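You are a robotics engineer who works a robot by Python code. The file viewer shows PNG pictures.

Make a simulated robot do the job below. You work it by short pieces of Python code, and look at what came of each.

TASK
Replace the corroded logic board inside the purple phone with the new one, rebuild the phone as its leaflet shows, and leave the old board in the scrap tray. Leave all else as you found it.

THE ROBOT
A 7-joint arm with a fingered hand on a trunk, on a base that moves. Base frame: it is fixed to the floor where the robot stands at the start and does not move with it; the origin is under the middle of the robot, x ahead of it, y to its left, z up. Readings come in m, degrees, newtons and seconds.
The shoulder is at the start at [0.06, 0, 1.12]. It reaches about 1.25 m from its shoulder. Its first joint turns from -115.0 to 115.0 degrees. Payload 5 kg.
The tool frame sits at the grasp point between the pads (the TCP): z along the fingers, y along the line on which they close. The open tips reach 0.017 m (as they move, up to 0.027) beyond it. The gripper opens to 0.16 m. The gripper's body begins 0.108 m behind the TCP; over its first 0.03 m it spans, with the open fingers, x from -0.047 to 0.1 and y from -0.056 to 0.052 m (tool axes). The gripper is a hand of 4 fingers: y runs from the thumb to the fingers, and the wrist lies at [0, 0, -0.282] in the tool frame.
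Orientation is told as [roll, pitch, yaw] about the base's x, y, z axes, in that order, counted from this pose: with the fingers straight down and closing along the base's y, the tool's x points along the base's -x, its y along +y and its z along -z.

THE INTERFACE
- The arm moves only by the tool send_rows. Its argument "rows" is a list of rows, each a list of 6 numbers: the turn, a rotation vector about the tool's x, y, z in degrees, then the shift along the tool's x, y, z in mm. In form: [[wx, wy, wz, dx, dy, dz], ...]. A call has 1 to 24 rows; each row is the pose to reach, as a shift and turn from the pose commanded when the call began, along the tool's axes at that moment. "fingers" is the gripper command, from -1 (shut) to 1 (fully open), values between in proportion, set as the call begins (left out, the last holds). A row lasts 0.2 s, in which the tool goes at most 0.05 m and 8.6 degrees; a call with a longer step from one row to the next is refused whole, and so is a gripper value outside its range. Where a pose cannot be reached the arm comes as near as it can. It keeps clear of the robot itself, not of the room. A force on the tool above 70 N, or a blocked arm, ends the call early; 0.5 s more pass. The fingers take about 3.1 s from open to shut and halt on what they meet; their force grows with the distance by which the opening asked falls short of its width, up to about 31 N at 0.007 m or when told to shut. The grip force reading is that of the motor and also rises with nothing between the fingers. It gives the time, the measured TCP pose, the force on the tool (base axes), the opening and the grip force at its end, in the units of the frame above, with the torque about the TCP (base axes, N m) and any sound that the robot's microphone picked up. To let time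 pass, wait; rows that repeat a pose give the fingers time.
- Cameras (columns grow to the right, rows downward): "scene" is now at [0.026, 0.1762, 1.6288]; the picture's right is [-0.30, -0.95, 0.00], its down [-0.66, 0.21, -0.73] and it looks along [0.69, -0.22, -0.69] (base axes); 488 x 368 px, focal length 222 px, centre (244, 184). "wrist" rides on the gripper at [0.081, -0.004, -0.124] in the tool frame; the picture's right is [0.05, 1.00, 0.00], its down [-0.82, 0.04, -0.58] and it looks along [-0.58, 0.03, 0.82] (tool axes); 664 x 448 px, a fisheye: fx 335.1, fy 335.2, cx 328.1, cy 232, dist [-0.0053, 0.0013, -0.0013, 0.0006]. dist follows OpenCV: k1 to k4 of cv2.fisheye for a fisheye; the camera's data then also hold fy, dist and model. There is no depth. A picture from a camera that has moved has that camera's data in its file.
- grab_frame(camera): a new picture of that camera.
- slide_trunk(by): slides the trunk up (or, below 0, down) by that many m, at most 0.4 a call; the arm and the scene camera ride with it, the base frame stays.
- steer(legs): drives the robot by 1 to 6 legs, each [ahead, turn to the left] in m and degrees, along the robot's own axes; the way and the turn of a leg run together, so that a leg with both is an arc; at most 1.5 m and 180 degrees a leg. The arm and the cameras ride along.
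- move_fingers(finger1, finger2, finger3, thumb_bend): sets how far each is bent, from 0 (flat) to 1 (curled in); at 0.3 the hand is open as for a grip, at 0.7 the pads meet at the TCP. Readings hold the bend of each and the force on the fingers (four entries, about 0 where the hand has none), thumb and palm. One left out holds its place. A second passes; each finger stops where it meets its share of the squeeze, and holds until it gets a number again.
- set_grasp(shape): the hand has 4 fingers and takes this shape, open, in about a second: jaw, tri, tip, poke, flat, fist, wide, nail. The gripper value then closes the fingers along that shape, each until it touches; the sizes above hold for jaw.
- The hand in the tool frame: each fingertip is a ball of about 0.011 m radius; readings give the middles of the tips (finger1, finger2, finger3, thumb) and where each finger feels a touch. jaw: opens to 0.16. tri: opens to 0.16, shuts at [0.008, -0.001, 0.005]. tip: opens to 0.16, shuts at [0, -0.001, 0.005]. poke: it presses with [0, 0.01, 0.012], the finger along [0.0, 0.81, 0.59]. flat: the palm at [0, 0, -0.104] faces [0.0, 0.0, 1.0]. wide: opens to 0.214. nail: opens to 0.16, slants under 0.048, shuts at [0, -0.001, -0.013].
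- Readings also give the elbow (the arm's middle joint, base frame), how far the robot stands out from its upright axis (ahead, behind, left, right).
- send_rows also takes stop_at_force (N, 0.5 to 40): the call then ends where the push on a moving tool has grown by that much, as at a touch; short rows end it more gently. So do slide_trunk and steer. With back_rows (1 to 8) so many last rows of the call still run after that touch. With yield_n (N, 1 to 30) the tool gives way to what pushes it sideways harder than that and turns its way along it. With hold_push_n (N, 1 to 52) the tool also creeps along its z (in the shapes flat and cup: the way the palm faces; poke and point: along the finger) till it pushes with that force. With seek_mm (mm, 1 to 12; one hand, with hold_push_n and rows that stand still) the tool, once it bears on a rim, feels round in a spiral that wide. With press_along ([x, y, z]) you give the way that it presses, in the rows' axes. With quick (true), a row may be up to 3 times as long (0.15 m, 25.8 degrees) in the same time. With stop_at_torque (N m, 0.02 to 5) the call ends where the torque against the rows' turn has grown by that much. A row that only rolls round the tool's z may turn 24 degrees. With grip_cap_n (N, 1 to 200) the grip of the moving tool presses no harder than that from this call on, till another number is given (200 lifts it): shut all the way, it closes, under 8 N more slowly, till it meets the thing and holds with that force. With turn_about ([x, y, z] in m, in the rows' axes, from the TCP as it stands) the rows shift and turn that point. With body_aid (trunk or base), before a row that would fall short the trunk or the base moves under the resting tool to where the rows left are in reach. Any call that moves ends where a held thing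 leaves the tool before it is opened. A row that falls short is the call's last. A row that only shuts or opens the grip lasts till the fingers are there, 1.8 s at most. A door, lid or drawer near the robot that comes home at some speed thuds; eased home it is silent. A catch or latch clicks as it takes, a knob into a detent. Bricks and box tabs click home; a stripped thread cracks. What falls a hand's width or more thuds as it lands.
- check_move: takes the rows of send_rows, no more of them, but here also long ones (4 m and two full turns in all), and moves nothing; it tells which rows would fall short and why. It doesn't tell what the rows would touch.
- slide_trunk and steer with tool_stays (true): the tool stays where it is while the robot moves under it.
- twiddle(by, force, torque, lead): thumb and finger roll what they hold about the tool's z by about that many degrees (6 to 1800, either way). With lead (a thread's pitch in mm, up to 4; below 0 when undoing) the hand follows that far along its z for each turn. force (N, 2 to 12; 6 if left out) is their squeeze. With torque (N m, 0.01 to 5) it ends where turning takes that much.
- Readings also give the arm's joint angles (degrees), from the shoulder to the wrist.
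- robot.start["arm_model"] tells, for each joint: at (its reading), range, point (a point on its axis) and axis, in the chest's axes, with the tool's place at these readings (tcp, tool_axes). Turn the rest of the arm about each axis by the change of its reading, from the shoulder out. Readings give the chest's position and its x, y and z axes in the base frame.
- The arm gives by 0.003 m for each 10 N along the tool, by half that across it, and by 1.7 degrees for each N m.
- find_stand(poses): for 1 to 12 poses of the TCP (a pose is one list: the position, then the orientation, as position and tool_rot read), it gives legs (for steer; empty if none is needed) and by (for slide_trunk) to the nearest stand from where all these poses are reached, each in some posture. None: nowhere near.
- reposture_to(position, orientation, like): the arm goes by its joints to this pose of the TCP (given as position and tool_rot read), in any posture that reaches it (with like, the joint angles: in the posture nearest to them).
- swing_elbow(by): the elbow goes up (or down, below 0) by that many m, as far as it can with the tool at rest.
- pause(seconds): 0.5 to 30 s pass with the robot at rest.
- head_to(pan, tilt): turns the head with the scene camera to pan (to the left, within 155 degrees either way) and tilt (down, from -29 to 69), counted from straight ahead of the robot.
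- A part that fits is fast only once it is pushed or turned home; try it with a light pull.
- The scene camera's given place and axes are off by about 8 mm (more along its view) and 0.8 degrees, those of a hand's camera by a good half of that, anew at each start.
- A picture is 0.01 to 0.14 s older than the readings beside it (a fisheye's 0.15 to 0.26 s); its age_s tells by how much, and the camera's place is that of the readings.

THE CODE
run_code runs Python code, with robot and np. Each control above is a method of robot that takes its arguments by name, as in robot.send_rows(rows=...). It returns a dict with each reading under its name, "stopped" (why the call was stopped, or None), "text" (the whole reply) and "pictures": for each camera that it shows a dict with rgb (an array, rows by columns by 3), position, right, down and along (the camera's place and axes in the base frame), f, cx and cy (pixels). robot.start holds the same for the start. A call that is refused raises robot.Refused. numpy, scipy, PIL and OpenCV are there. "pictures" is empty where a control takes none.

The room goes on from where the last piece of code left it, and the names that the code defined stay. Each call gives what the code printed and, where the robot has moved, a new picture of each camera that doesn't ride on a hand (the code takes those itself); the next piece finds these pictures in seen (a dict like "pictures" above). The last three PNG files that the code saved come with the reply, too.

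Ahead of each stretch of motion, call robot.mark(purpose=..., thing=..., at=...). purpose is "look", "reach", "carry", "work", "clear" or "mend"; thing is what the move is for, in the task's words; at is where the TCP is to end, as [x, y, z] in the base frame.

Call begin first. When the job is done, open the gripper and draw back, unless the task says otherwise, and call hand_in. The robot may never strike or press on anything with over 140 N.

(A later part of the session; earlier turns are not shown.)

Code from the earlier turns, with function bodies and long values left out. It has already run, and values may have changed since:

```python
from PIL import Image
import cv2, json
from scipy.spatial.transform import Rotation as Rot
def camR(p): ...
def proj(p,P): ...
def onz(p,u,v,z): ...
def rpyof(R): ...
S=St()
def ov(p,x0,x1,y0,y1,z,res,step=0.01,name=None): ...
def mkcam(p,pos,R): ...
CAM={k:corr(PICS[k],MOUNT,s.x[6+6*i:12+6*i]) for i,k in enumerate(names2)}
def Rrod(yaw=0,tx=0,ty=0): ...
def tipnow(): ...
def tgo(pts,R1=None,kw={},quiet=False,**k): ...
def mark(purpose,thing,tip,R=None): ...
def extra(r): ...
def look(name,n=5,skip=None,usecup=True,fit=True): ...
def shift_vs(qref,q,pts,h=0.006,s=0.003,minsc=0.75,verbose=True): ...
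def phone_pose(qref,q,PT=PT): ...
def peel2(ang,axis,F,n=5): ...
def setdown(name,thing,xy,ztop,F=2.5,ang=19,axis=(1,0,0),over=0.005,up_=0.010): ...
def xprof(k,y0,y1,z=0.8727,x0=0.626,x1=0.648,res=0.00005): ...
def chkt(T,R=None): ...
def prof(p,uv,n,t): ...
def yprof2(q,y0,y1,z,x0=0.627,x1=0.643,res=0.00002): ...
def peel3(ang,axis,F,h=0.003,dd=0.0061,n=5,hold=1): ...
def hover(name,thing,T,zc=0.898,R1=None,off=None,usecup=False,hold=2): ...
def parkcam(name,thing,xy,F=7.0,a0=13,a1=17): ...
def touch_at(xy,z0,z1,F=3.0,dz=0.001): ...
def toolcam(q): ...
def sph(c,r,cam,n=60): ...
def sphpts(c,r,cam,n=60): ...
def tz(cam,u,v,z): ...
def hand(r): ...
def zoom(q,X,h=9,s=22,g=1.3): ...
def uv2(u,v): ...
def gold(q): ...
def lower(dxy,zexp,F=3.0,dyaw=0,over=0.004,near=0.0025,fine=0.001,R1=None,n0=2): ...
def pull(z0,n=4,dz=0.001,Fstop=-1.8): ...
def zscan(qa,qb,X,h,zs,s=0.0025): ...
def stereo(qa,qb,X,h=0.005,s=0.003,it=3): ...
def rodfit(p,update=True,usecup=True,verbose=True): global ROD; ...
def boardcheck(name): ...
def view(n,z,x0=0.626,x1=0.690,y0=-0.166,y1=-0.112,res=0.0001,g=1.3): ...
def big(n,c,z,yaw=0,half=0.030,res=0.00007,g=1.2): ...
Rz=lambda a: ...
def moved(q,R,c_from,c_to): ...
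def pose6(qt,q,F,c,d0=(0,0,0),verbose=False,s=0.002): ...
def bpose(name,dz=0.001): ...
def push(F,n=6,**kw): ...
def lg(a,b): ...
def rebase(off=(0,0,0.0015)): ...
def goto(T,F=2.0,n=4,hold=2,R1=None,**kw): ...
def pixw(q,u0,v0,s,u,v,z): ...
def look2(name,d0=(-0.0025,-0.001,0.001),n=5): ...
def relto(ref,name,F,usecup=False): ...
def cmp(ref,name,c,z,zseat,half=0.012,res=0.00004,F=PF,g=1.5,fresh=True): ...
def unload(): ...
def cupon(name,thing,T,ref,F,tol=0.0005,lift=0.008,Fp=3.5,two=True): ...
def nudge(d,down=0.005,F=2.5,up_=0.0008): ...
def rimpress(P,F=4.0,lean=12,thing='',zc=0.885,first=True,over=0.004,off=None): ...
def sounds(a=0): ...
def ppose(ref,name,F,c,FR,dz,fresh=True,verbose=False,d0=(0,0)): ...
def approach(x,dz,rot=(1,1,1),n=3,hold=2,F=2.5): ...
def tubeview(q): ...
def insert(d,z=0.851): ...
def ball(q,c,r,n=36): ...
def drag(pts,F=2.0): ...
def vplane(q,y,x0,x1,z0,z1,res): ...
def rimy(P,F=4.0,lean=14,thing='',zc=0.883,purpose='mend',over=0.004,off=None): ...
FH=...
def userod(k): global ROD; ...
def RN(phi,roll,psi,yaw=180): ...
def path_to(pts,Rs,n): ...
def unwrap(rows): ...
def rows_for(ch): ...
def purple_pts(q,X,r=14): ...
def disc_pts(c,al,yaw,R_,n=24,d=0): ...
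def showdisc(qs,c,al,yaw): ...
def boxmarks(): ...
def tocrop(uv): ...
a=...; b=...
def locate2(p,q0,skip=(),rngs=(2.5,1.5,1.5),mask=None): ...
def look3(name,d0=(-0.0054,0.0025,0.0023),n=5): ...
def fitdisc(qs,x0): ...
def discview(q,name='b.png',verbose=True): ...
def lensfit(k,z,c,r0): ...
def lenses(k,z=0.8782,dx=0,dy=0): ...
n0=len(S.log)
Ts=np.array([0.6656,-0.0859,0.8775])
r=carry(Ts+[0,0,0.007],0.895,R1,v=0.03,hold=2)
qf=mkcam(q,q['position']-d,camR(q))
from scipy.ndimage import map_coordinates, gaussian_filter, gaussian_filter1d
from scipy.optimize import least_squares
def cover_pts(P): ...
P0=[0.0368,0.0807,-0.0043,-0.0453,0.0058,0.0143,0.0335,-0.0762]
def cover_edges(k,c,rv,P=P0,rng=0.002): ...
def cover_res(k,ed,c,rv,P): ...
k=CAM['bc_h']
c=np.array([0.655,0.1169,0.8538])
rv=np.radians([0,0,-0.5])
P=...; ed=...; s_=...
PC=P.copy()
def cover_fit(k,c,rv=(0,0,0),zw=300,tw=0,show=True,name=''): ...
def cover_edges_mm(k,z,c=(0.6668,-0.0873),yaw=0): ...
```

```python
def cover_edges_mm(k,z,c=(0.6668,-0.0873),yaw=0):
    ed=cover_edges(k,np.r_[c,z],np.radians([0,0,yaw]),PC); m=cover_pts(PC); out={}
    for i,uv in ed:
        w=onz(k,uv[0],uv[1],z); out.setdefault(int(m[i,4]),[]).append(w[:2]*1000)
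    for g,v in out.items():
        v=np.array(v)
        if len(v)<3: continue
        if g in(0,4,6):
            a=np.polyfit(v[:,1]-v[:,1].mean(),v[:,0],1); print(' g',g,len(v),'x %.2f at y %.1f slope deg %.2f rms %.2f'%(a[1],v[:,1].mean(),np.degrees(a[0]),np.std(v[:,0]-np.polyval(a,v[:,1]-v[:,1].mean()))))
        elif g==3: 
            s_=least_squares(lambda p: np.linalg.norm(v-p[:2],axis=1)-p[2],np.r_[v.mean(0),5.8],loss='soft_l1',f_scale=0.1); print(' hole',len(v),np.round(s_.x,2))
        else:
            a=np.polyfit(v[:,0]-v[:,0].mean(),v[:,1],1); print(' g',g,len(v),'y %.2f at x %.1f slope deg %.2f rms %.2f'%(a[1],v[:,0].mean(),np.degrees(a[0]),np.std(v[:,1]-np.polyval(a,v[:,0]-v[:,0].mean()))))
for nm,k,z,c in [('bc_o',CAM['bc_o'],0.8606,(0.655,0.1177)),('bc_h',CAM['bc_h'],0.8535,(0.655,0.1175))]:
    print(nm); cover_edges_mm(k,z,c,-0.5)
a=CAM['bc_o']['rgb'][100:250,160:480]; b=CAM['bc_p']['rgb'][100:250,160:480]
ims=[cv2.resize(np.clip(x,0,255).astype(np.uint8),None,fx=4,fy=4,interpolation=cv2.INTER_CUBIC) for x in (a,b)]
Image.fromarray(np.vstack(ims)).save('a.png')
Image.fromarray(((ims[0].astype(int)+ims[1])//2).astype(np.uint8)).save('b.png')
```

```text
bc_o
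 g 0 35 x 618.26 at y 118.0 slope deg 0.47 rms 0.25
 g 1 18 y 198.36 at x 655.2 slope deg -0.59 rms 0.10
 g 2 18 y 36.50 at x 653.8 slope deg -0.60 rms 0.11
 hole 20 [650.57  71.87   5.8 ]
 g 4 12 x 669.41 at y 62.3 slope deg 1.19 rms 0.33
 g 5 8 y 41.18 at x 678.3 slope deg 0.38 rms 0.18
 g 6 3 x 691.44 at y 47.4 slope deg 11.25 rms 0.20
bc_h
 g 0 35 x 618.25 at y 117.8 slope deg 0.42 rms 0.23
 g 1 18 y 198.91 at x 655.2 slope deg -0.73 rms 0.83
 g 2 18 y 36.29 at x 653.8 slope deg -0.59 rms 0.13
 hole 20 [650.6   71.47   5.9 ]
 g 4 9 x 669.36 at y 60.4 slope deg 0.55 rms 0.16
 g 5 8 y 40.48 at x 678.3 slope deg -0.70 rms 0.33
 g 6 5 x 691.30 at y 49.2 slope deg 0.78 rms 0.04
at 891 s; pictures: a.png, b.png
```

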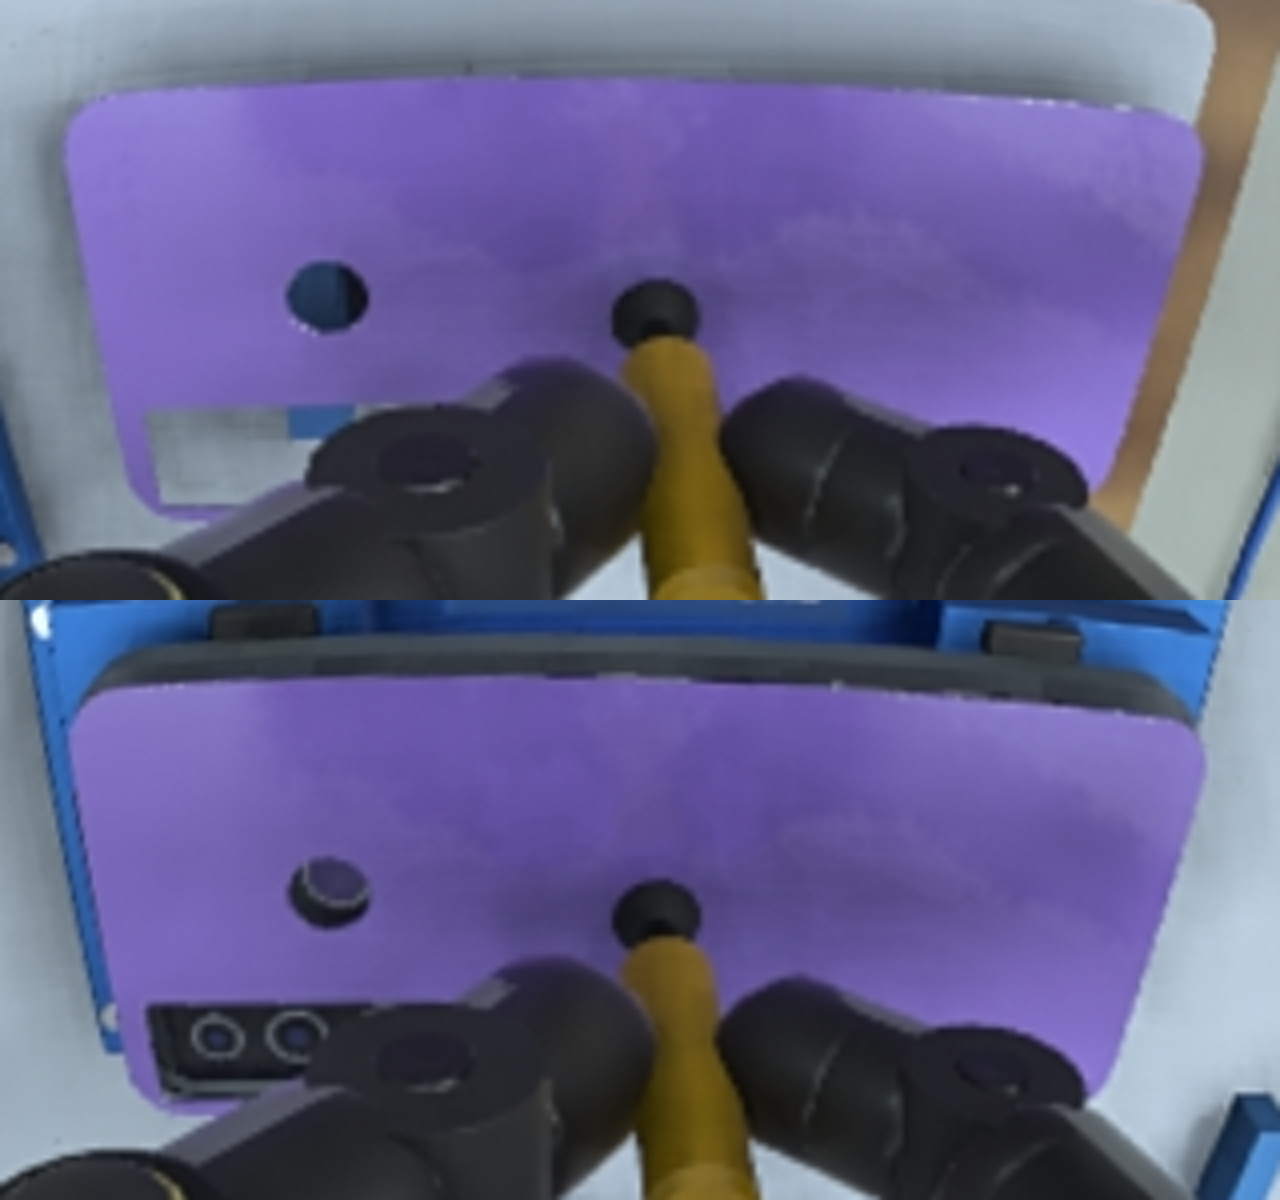

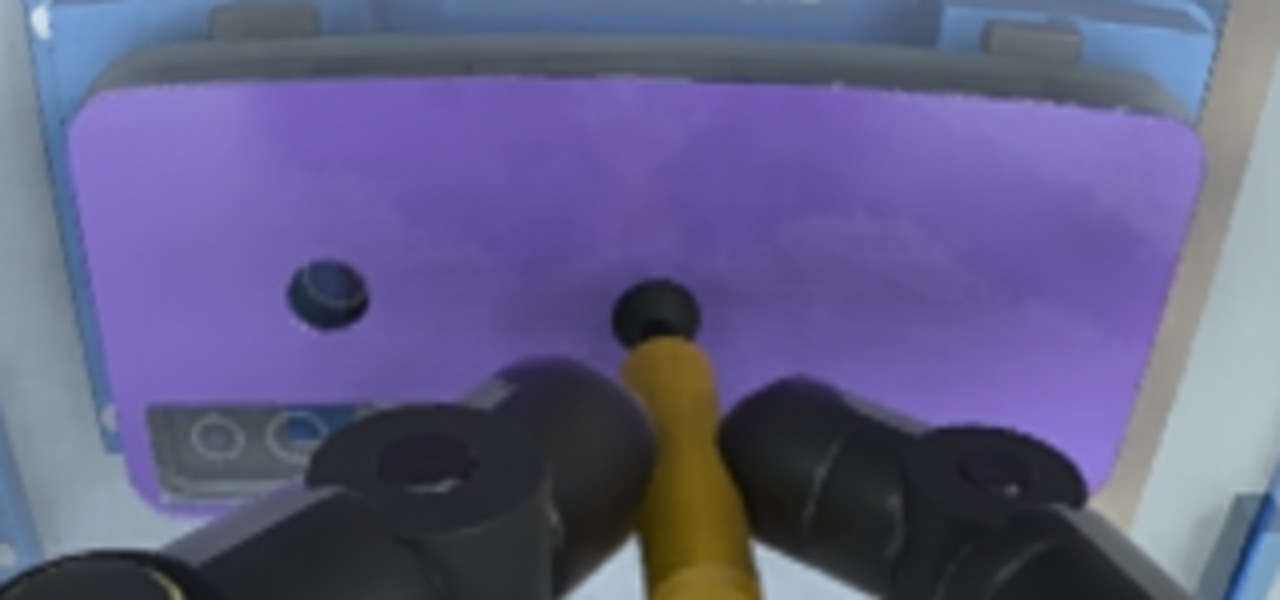

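```python
mark('carry','back cover',Ts)
r=lower((0.0002,0.0005),0.8775,F=1.8,dyaw=0.48,near=0.003,n0=2,over=0.004)
def coverlook(name,z=None):
    global qf
    q=look(name,fit=False); d=shift_vs(CAM['c2'],q,FH,verbose=False,minsc=0.6); print('frame',np.round(d*1000,2))
    qf=mkcam(q,q['position']-d,camR(q)); zz=0.8535+q['tipw'][2]-CAM['bc_c']['tipw'][2] if z is None else z; print('z',zz)
    cover_edges_mm(qf,zz); cover_fit(qf,(0.6668,-0.0873,zz),name=name)
    A=ov(qf,0.615,0.715,-0.180,0.005,zz,0.00015,0.01)
    B=ov(CAM['c2'],0.615,0.715,-0.180,0.005,0.877,0.00015,0.01)
    Image.fromarray(np.vstack([A,B])).save('a.png'); Image.fromarray(q['rgb'].astype(np.uint8)).save('b.png'); return q
q=coverlook('bc_q'); sounds(n0)
```

```text
lower: stopped in row 6:  of 9 tip [665.3 -85.4 877.4] F [-0.5, 0.1, 1.6] 15.2 []
loc n 241 med 0.135 d [-1.   -1.54  0.22] [-0.02 -0.18  0.29]
bc_q tip [666.45 -87.57 879.18] lean [0.51 0.14] off [ 1.15 -2.17  1.74] ['touch: [-, [-0.0011, 0.0055, 0.0046], -, [-0.001, -0.0068, 0.0053]]']
frame [-0.09 -0.31  0.  ]
z 0.8786529399974536
 g 0 35 x 629.93 at y -87.3 slope deg -0.01 rms 0.18
 g 1 18 y -6.59 at x 666.3 slope deg 0.62 rms 0.72
 g 2 18 y -168.86 at x 666.3 slope deg 0.27 rms 0.10
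 hole 20 [ 662.43 -132.98    6.1 ]
 g 4 14 x 681.28 at y -141.8 slope deg -0.36 rms 0.29
 g 5 8 y -163.35 at x 690.8 slope deg -2.47 rms 0.16
bc_q centre [666.41 -87.19 878.32] rot [-1.23  1.32 -0.42] res 0.28 113
at 893 s; pictures: scene, a.png, b.png
```

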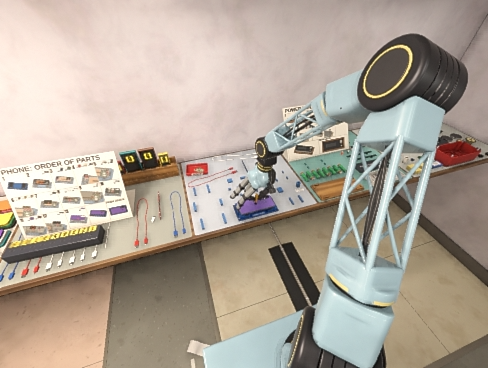

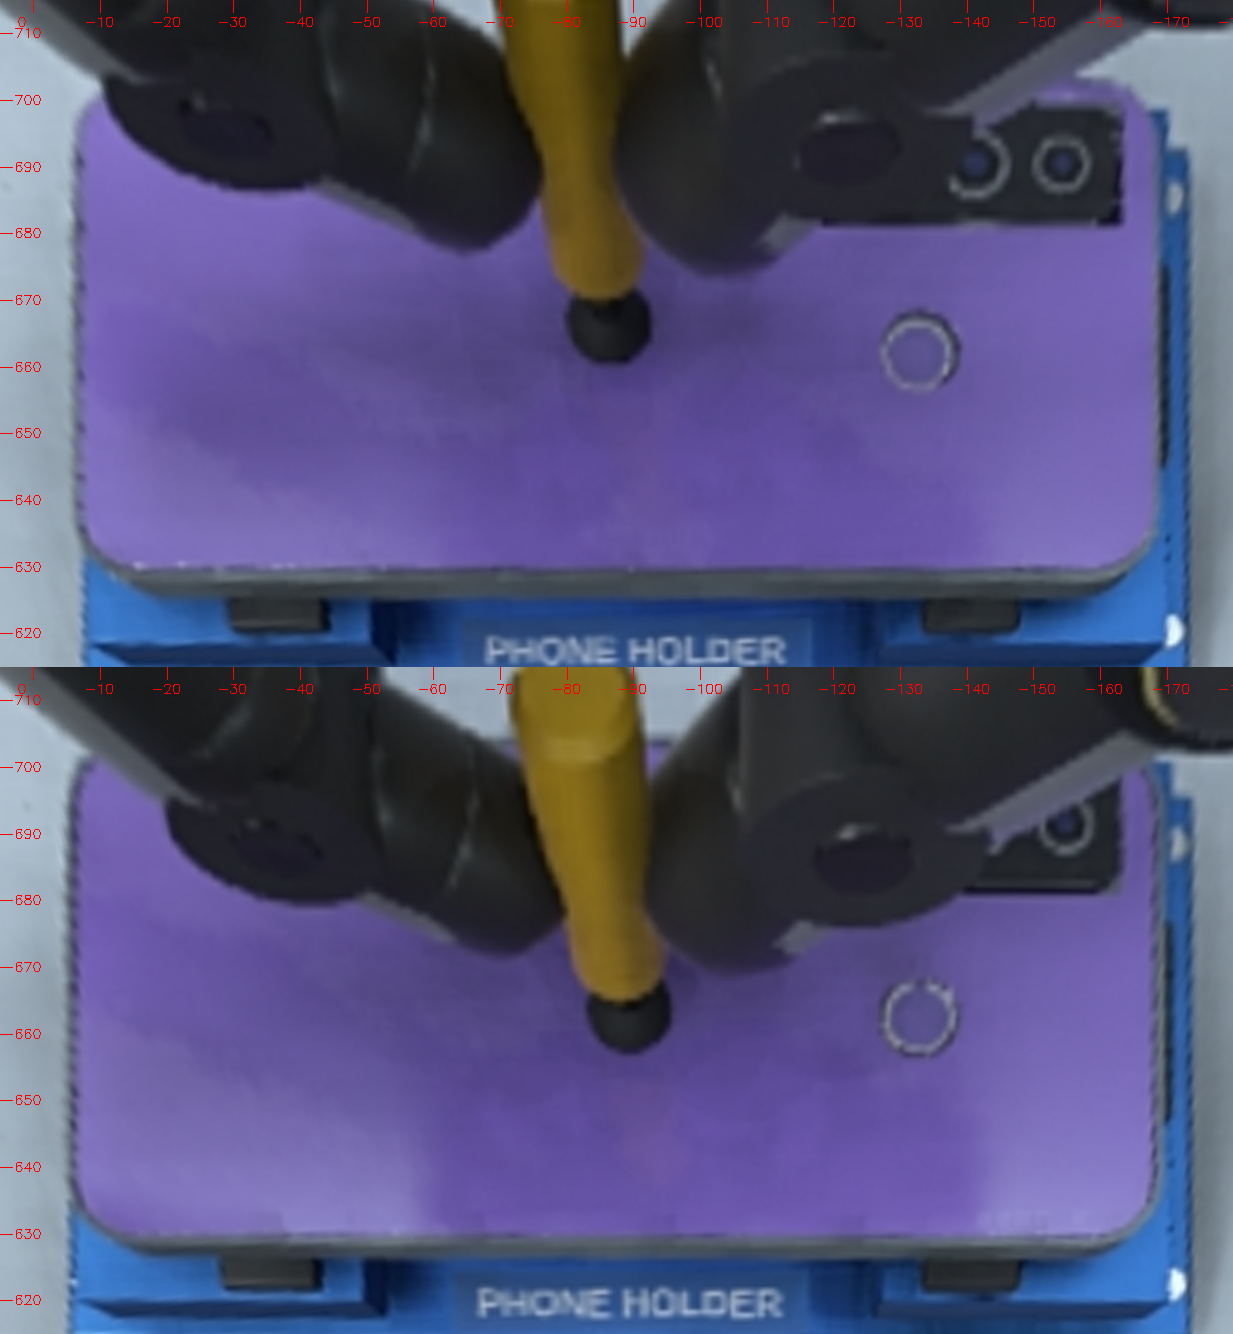

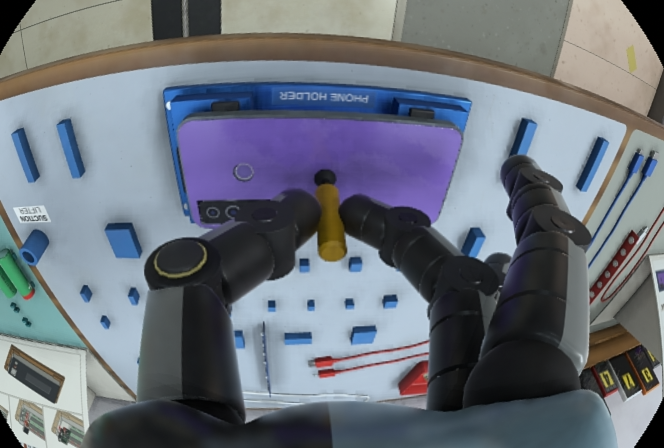

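```python
print(r['text'])
ims=[ov(k,0.652,0.708,-0.172,-0.115,0.8782,0.00009,0.005) for k in (qf,CAM['c1'])]
Image.fromarray(np.clip(np.hstack(ims)*1.6,0,255).astype(np.uint8)).save('a.png')
ims=[ov(k,0.652,0.708,-0.172,-0.115,0.8782,0.00009,0.005) for k in (CAM['c2'],CAM['d1'])]
Image.fromarray(np.clip(np.hstack(ims)*1.6,0,255).astype(np.uint8)).save('b.png')
```

```text
clock: 892.8
position: [0.6679, -0.0878, 0.9168]
tool_rot: [6.3, -5.5, 0.7]
force: [-0.5, 0.1, 1.6]
ft_torque: [0.0, 0.0, 0.01]
width: 0.0095
finger_force: 15.2
shape: tip
bend: [0.27, 0.69, 0.19, 0.68]
finger forces: [0.0, 14.0, 0.0, 0.0, 14.3, 0.0]
fingertips: [[0.0301, 0.0936, 0.0051], [-0.0007, 0.0128, 0.0052], [-0.0306, 0.1019, 0.0019], [0.0, -0.0162, 0.0036]]
touch: [-, [-0.0011, 0.0055, 0.0046], -, [-0.001, -0.0068, 0.0053]]
joint angles: [44.0, 35.9, 40.9, 113.7, -26.8, 36.3, -79.2]
elbow: [0.3074, -0.1954, 1.5055]
joints allow a turn about the tool's z of: [330.0, -120.0]
trunk travel left (down, up): [-0.478, 0.512]
robot x, y, heading: [0.0044, 0.0027, 0.1]
stands out: [0.707, 0.31, 0.35, 0.35]
chest position: [0.0002, 0.0022, 1.1229]
chest axes: [[1.0, 0.0, 0.0], [0.0, 1.0, 0.0], [0.0, 0.0, 1.0]]
head pan, tilt: [-17.7, 43.5]
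stopped in row 6: the force on the tool changed by as much as was asked; the commanded pose now lies on the row's line, as far along as the tool got
at 893 s; pictures: a.png, b.png
```

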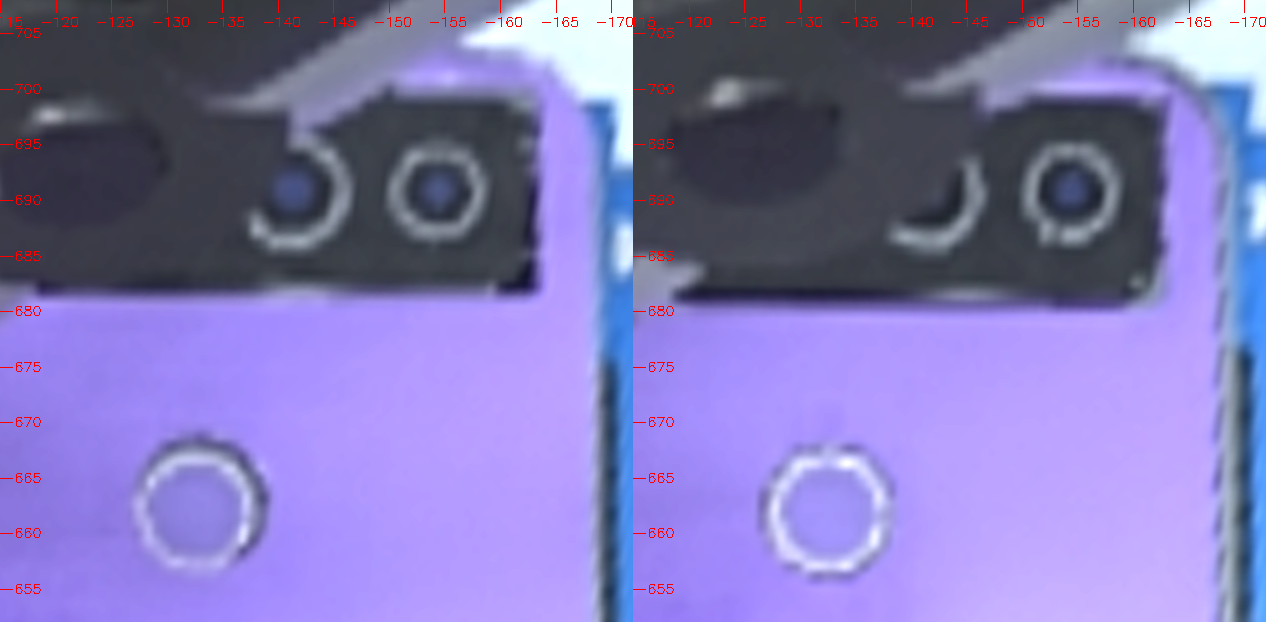

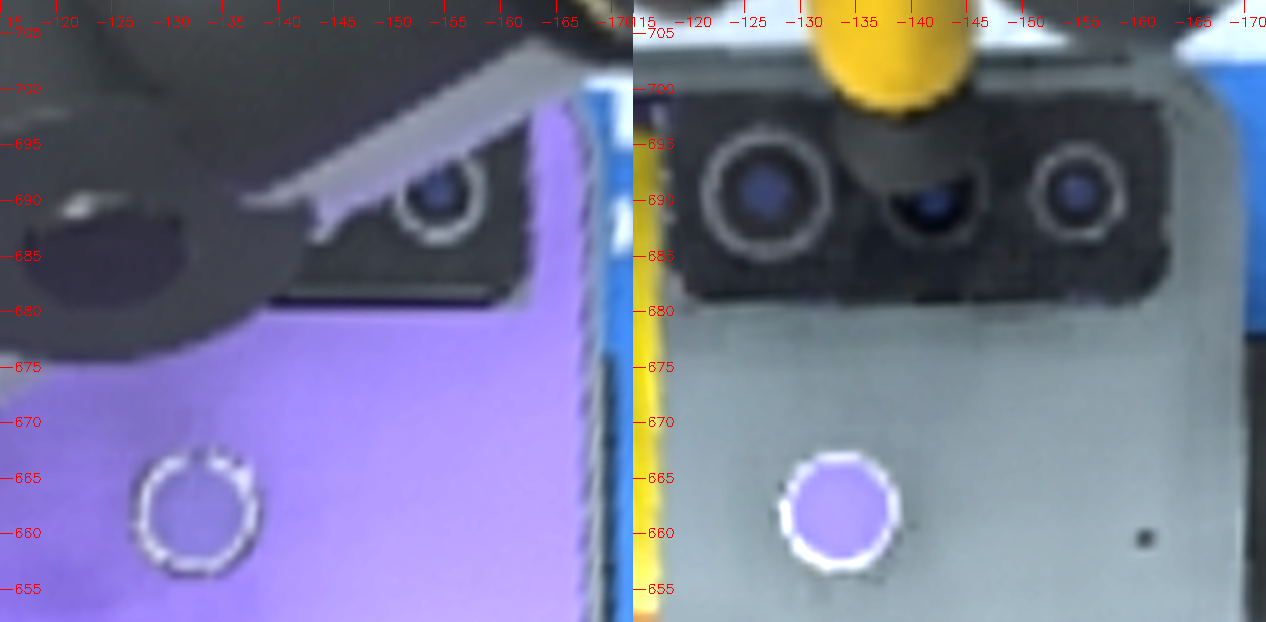

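```python
prev=None
for i,(ps_,kw,rr) in enumerate(S.log):
    ff=rr['finger_force']
    if prev is not None and prev>28 and 5<ff<25 and 'fingers' not in kw: 
        print(i,rr['clock'],ff,rr['width'],rr['bend'],bool(rr['stopped']),kw)
        for j in (i+1,i+2):
            if j<len(S.log): print('    ',S.log[j][1],S.log[j][2]['finger_force'],S.log[j][2]['width'],S.log[j][2]['bend'])
    prev=ff
for ps_,kw,rr in S.log[-4:]: print(rr['finger_force'],rr['width'],rr['bend'],rr['fingertips'])
```

```text
25 45.1 13.9 0.0079 [0.19, 0.7, 0.19, 0.67] False {}
     {} 30.9 0.0079 [0.18, 0.7, 0.18, 0.67]
     {} 30.6 0.0081 [0.18, 0.7, 0.18, 0.67]
31 51.3 14.2 0.0081 [0.17, 0.7, 0.17, 0.67] False {}
     {} 13.8 0.0073 [0.16, 0.7, 0.16, 0.67]
     {'stop_at_force': 3.0} 19.0 0.0073 [0.15, 0.7, 0.15, 0.67]
38 64.0 13.6 0.0073 [0.21, 0.69, 0.21, 0.67] False {}
     {} 20.6 0.0081 [0.27, 0.69, 0.27, 0.67]
     {'hold_push_n': 2.5} 14.1 0.0077 [0.28, 0.69, 0.28, 0.68]
69 133.7 14.4 0.0101 [0.29, 0.69, 0.28, 0.67] False {}
     {} 20.3 0.0101 [0.27, 0.69, 0.27, 0.67]
     {} 19.9 0.0101 [0.27, 0.69, 0.27, 0.67]
127 190.7 13.9 0.0095 [0.28, 0.67, 0.28, 0.68] False {}
     {} 13.9 0.0099 [0.27, 0.68, 0.27, 0.68]
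     {'stop_at_force': 1.5} 13.9 0.0099 [0.27, 0.68, 0.27, 0.68]
534 892.8 15.2 0.0095 [0.27, 0.69, 0.19, 0.68] True {'stop_at_force': 1.8}
30.8 0.0103 [0.22, 0.69, 0.15, 0.68] [[0.0301, 0.0999, 0.0032], [-0.0001, 0.0142, 0.0054], [-0.0299, 0.1076, -0.002], [-0.0001, -0.0161, 0.0039]]
30.6 0.0103 [0.22, 0.69, 0.15, 0.68] [[0.0301, 0.0999, 0.0032], [-0.0001, 0.0142, 0.0054], [-0.0299, 0.1076, -0.002], [-0.0001, -0.0161, 0.0039]]
31.3 0.0099 [0.22, 0.69, 0.15, 0.68] [[0.0301, 0.0999, 0.0032], [-0.0007, 0.0128, 0.0052], [-0.0299, 0.1076, -0.002], [-0.0001, -0.0161, 0.0039]]
15.2 0.0095 [0.27, 0.69, 0.19, 0.68] [[0.0301, 0.0936, 0.0051], [-0.0007, 0.0128, 0.0052], [-0.0306, 0.1019, 0.0019], [0.0, -0.0162, 0.0036]]
at 893 s; pictures: none, as the robot has not moved
```

```python
mark('work','back cover',Ts)
r=push(5,n=6,fingers=-1); print(r['finger_force'],r['bend'])
q=coverlook('bc_q2'); sounds(n0)
ims=[ov(k,0.652,0.708,-0.172,-0.115,0.8782,0.00009,0.005) for k in (qf,CAM['c1'])]
Image.fromarray(np.clip(np.hstack(ims)*1.6,0,255).astype(np.uint8)).save('b.png')
```

```text
push: tip [665.3 -85.4 877.2] F [-1.2, -1.8, 5.3] Tq [-0.03, 0.02, 0.03] w 0.0094 []
30.3 [0.27, 0.69, 0.19, 0.68]
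loc n 242 med 0.135 d [ 0.8  -2.96  0.72] [ 0.02 -0.24  0.24]
bc_q2 tip [666.28 -87.8  877.87] lean [0.57 0.16] off [ 0.98 -2.4   0.64] ['touch: [-, [-0.0015, 0.0059, 0.0049], -, [-0.0008, -0.0059, 0.004]]']
frame [-0.25 -0.75  0.  ]
z 0.8773480898891846
 g 0 34 x 630.28 at y -88.6 slope deg 0.05 rms 0.23
 g 1 16 y -6.14 at x 664.2 slope deg 1.79 rms 0.63
 g 2 18 y -168.36 at x 666.3 slope deg -0.48 rms 0.77
 hole 20 [ 662.95 -132.67    6.11]
 g 4 14 x 681.81 at y -141.8 slope deg 0.20 rms 0.37
 g 5 8 y -163.17 at x 690.8 slope deg -1.33 rms 0.15
 g 6 4 x 703.99 at y -156.3 slope deg -14.61 rms 0.13
bc_q2 centre [667.36 -87.   876.67] rot [-0.08 -0.55  0.04] res 0.45 113
at 894 s; pictures: scene, a.png, b.png
```

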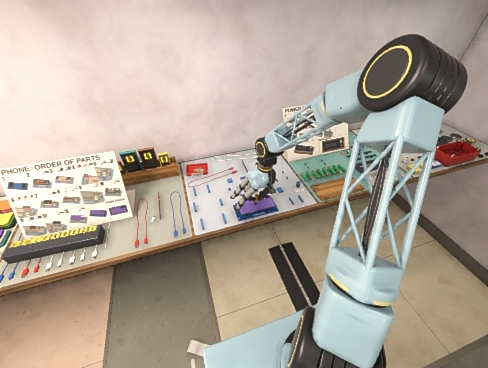

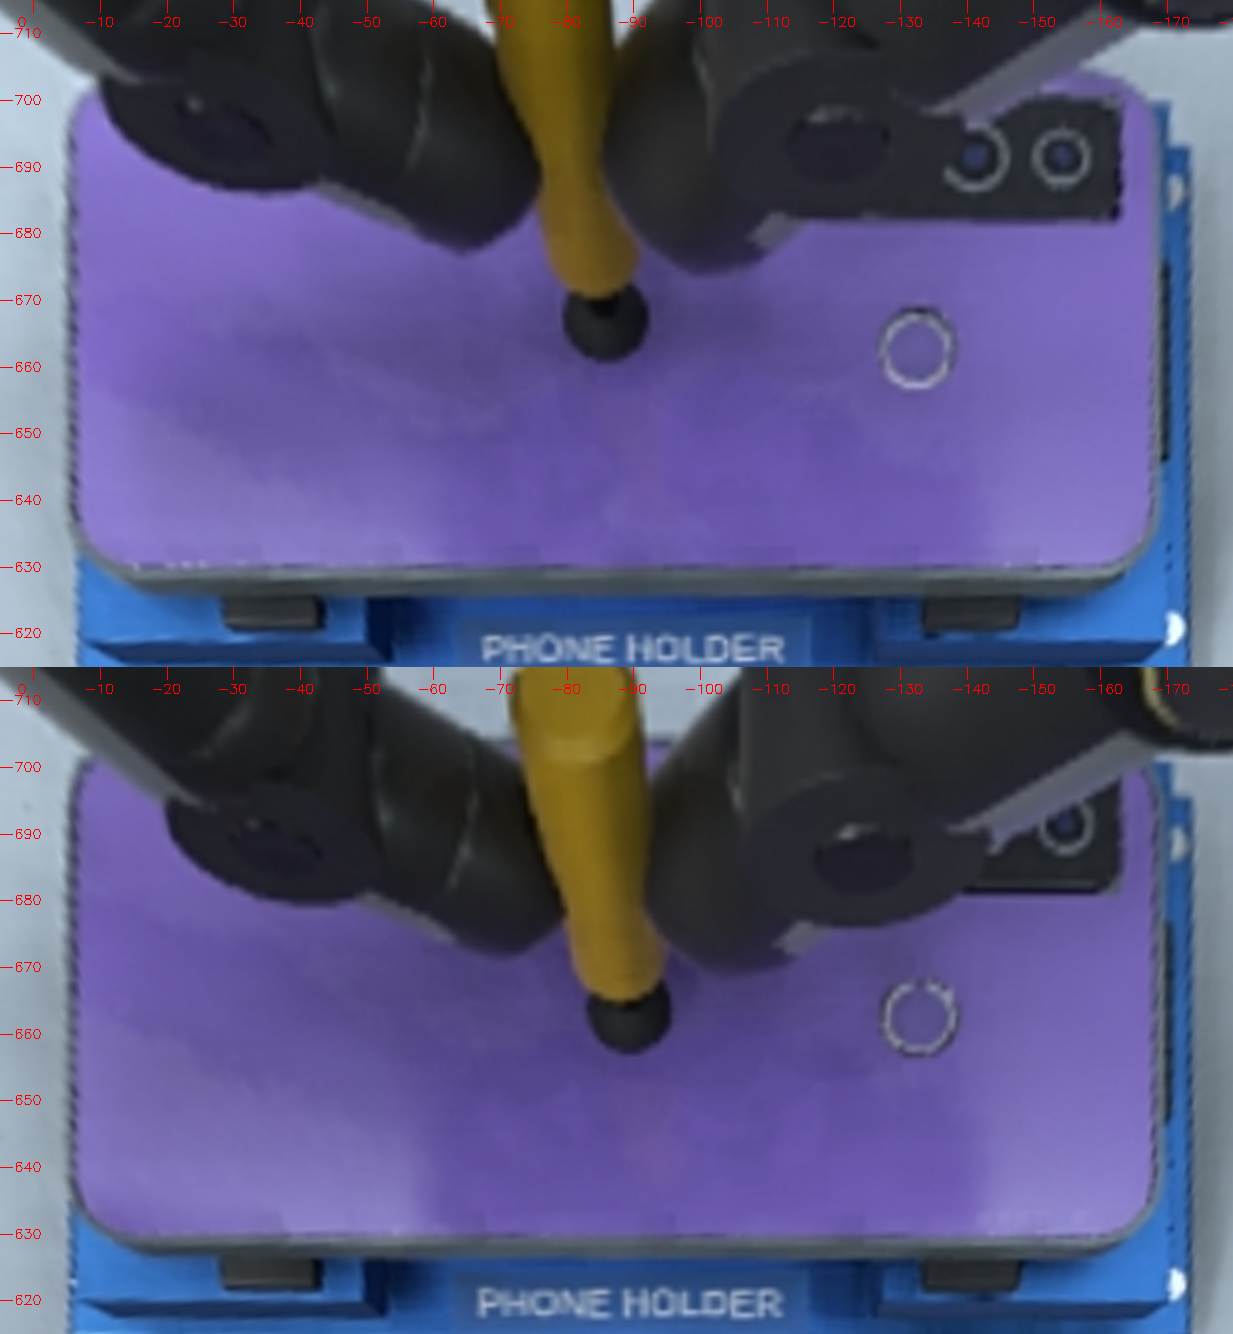

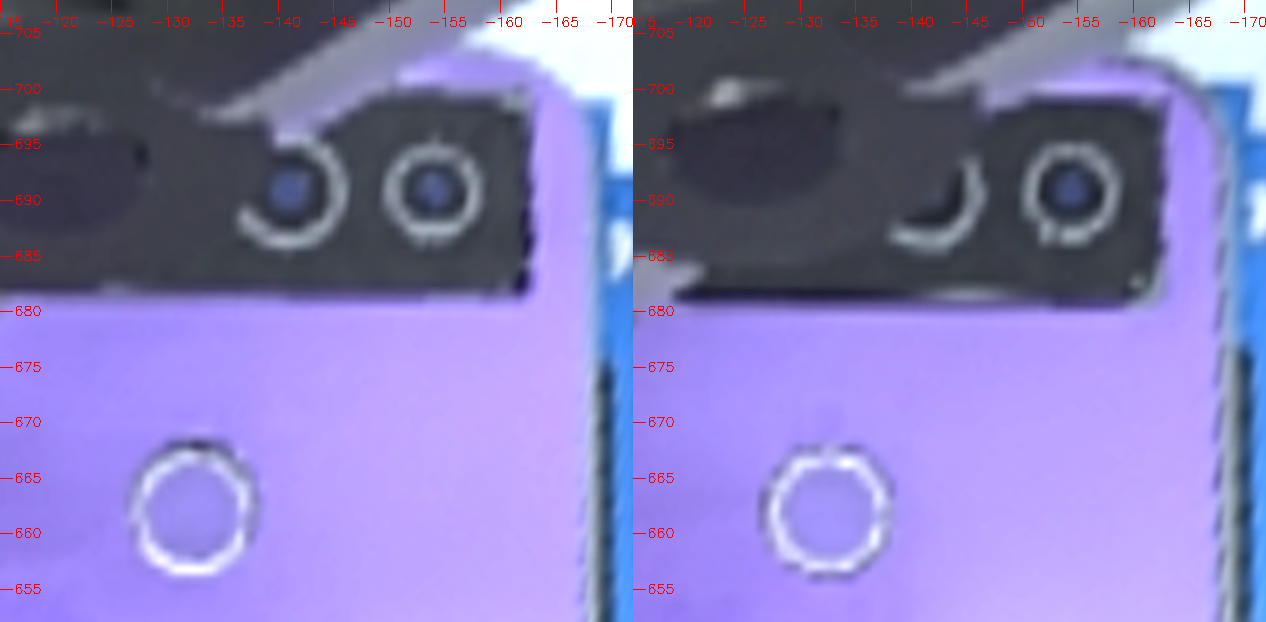

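```python
unload()
mark('work','back cover',Ts,Rot.from_euler('x',20,degrees=True).as_matrix()@S.R)
r=peel2(20,(1,0,0),5.0); sounds(n0)
q=coverlook('bc_r',z=0.877)
ims=[ov(k,0.652,0.708,-0.172,-0.115,0.8782,0.00009,0.005) for k in (qf,CAM['c1'])]
Image.fromarray(np.clip(np.hstack(ims)*1.6,0,255).astype(np.uint8)).save('c.png')
```

```text
peel: tip [665.3 -86.  878.4] F [-0.8, -1.2, 6.7] Tq [0.0, 0.01, -0.01] grip 30.9 ['heard: snap']
536 895.7 ['heard: snap']
loc n 195 med 0.145 d [-0.99 -0.45  1.5 ] [-0.8  -0.06  0.16]
bc_r tip [665.74 -88.14 878.65] lean [ 0.61 18.72] off [ 0.47 -2.13  0.25] ['touch: [-, [-0.0028, 0.0067, 0.0057], -, [-0.001, -0.0062, 0.0043]]']
frame [-0.74 -0.11  0.  ]
z 0.877
 g 0 35 x 629.97 at y -87.3 slope deg -0.31 rms 0.49
 g 1 18 y -6.64 at x 666.3 slope deg 0.31 rms 0.85
 g 2 17 y -168.99 at x 664.8 slope deg 1.28 rms 0.79
 hole 20 [ 662.58 -133.16    5.79]
 g 4 8 x 681.50 at y -150.8 slope deg -0.28 rms 0.19
 g 5 3 y -163.32 at x 685.8 slope deg -3.58 rms 0.04
bc_r centre [666.84 -87.37 876.54] rot [-0.19  0.51  0.1 ] res 0.43 100
at 896 s; pictures: scene, a.png, b.png, c.png
```

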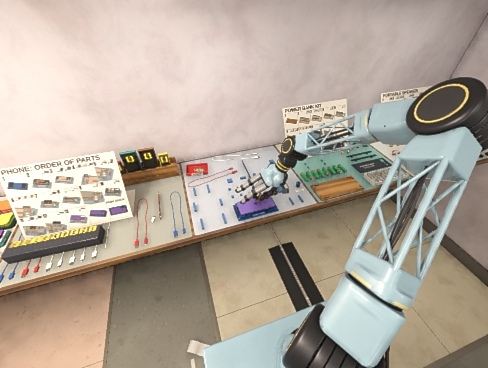

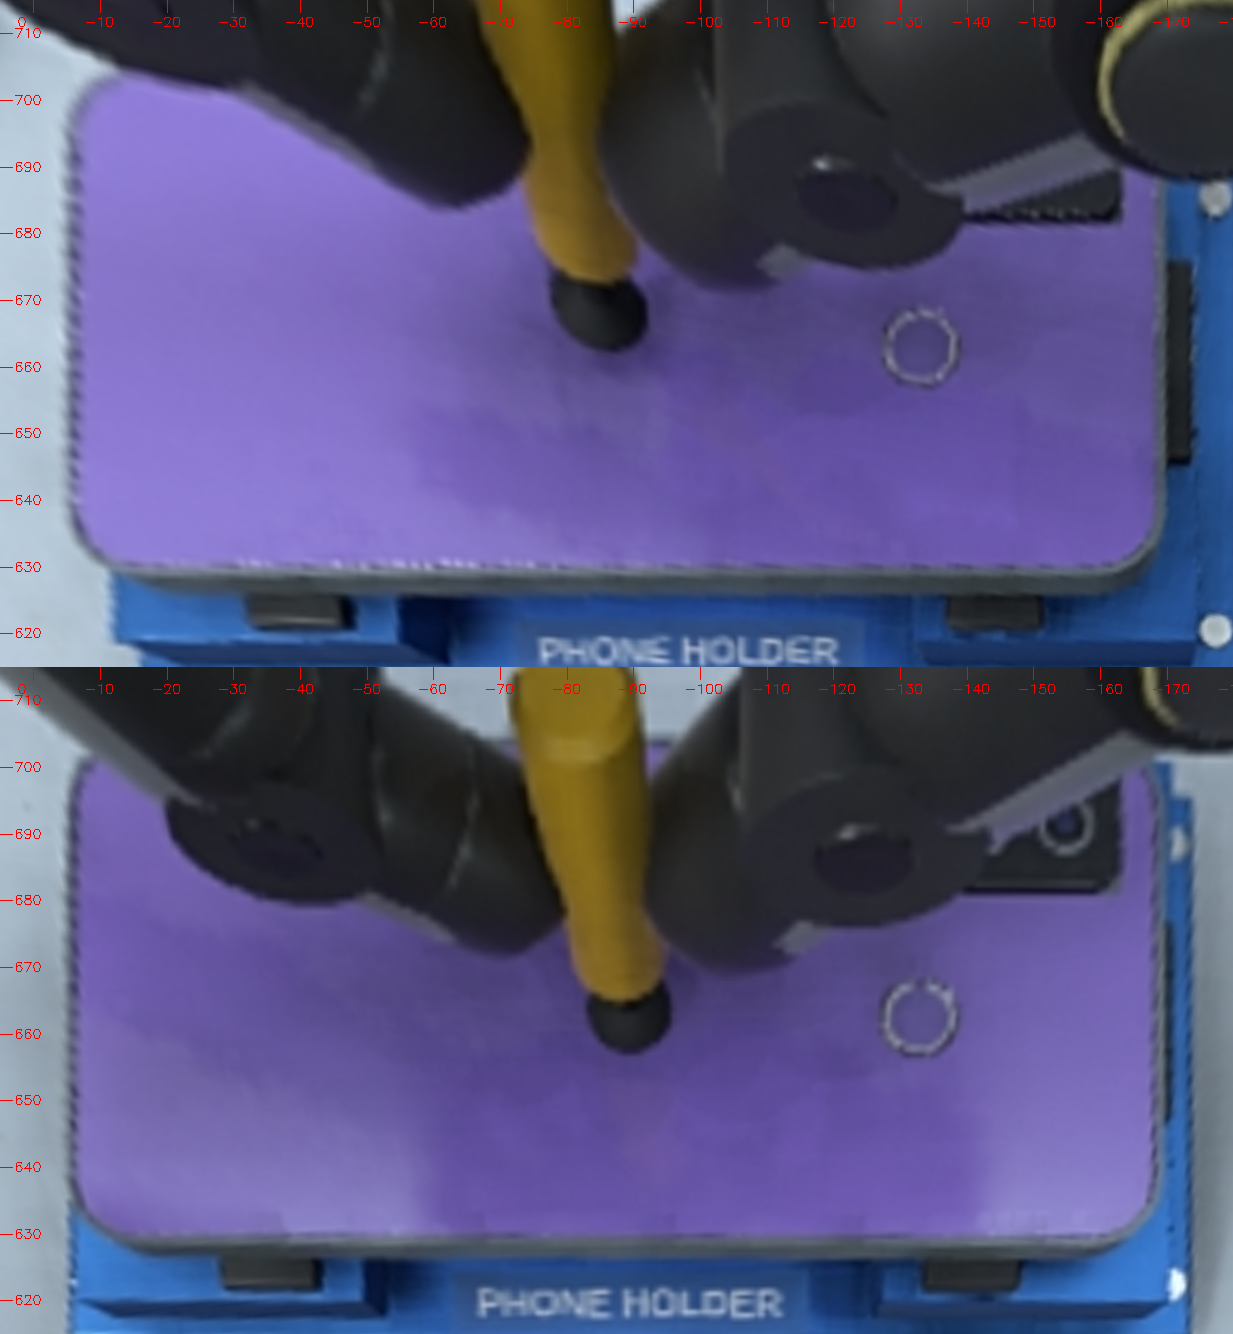

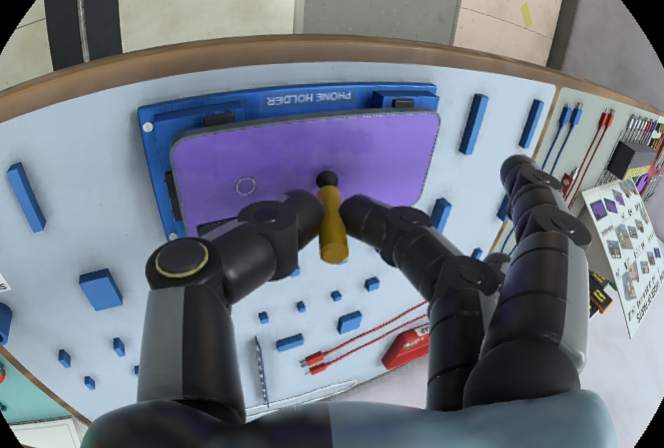

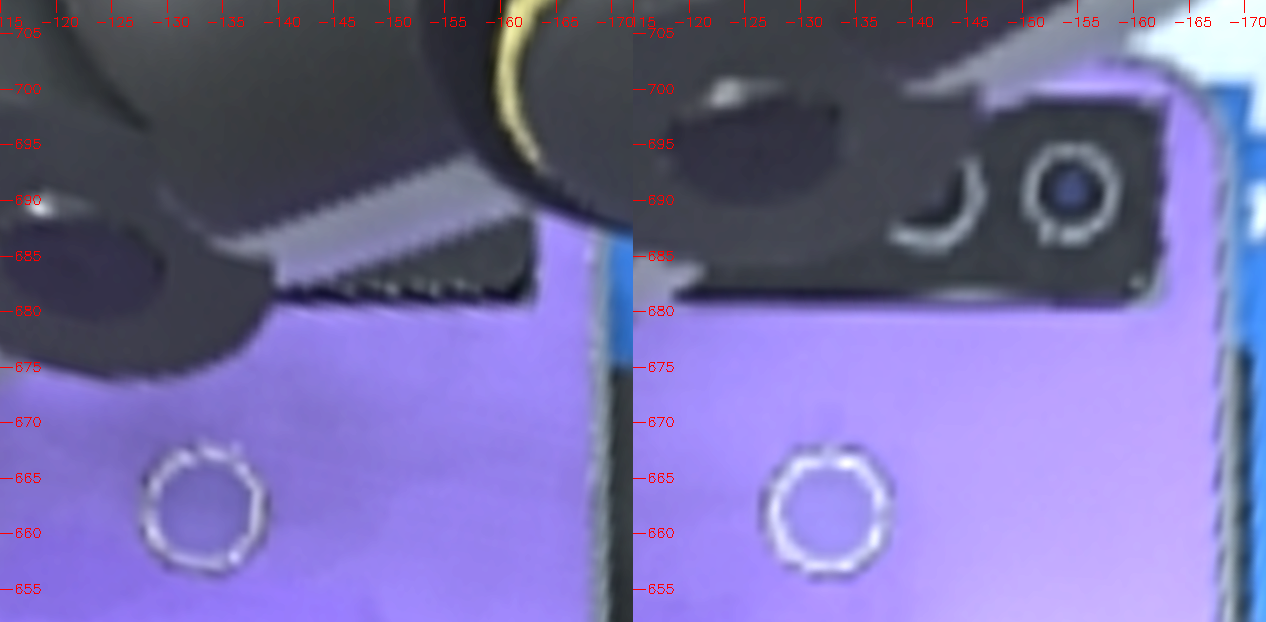

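```python
unload()
t0=tipnow(); R1=Rrod(0,0,0)
T=np.array([0.688,-0.115,0.905]); mark('clear','back cover',T,R1)
r=tgo([t0+[0,0,0.014],T-S.off],R1,v=0.03,rad=0.01,quiet=True,Rspan=(0.15,1.0),hold=2); print(r['force'],extra(r))
q=look('fin1',fit=False); d=shift_vs(CAM['c2'],q,FH,verbose=True,minsc=0.6); print('frame',np.round(d*1000,2))
qf=mkcam(q,q['position']-d,camR(q)); cover_edges_mm(qf,0.877); cover_fit(qf,(0.6668,-0.0873,0.877),name='fin1')
A=ov(qf,0.615,0.715,-0.180,0.005,0.877,0.00015,0.01)
B=ov(CAM['c1'],0.615,0.715,-0.180,0.005,0.877,0.00015,0.01)
Image.fromarray(np.vstack([A,B])).save('a.png'); Image.fromarray(q['rgb'].astype(np.uint8)).save('b.png')
ims=[ov(k,0.652,0.708,-0.172,-0.115,0.8782,0.00009,0.005) for k in (qf,CAM['c1'])]
Image.fromarray(np.clip(np.hstack(ims)*1.6,0,255).astype(np.uint8)).save('c.png'); sounds(n0)
```

```text
[0.2, 1.1, -0.3] []
loc n 211 med 0.184 d [-1.79 -2.67  0.46] [ 0.12 -0.3   0.34]
fin1 tip [ 688.56 -114.34  905.6 ] lean [0.1  0.48] off [ 1.03 -1.46  0.85] ['touch: [-, [-0.0011, 0.0057, 0.0049], -, [-0.0014, -0.007, 0.0042]]']
    [624.5 -35.  870. ] [ 0.29 -0.87] 0.74
    [ 624.5 -143.   870. ] [0.22 1.34] 0.87
    [619.5 -90.  850. ] [ 0.03 -0.15] 0.96
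    [ 622.5 -181.   850. ] [-0.14 -0.22] 0.83
    [622.5   3.  850. ] [-0.41  0.25] 0.78
frame [ 0.03 -0.15  0.  ]
 g 0 24 x 629.95 at y -101.9 slope deg -0.05 rms 0.36
 g 1 18 y -6.67 at x 666.3 slope deg 0.41 rms 0.38
 g 2 18 y -168.49 at x 666.3 slope deg 0.02 rms 0.78
 hole 20 [ 662.62 -132.95    6.18]
 g 4 14 x 681.12 at y -141.8 slope deg -0.41 rms 0.08
 g 5 8 y -163.07 at x 690.8 slope deg 0.54 rms 0.22
 g 6 5 x 702.77 at y -155.3 slope deg -0.01 rms 0.02
fin1 centre [666.72 -86.94 876.05] rot [-0.32  0.86 -0.02] res 0.24 103
536 895.7 ['heard: snap']
at 898 s; pictures: scene, a.png, b.png, c.png
```

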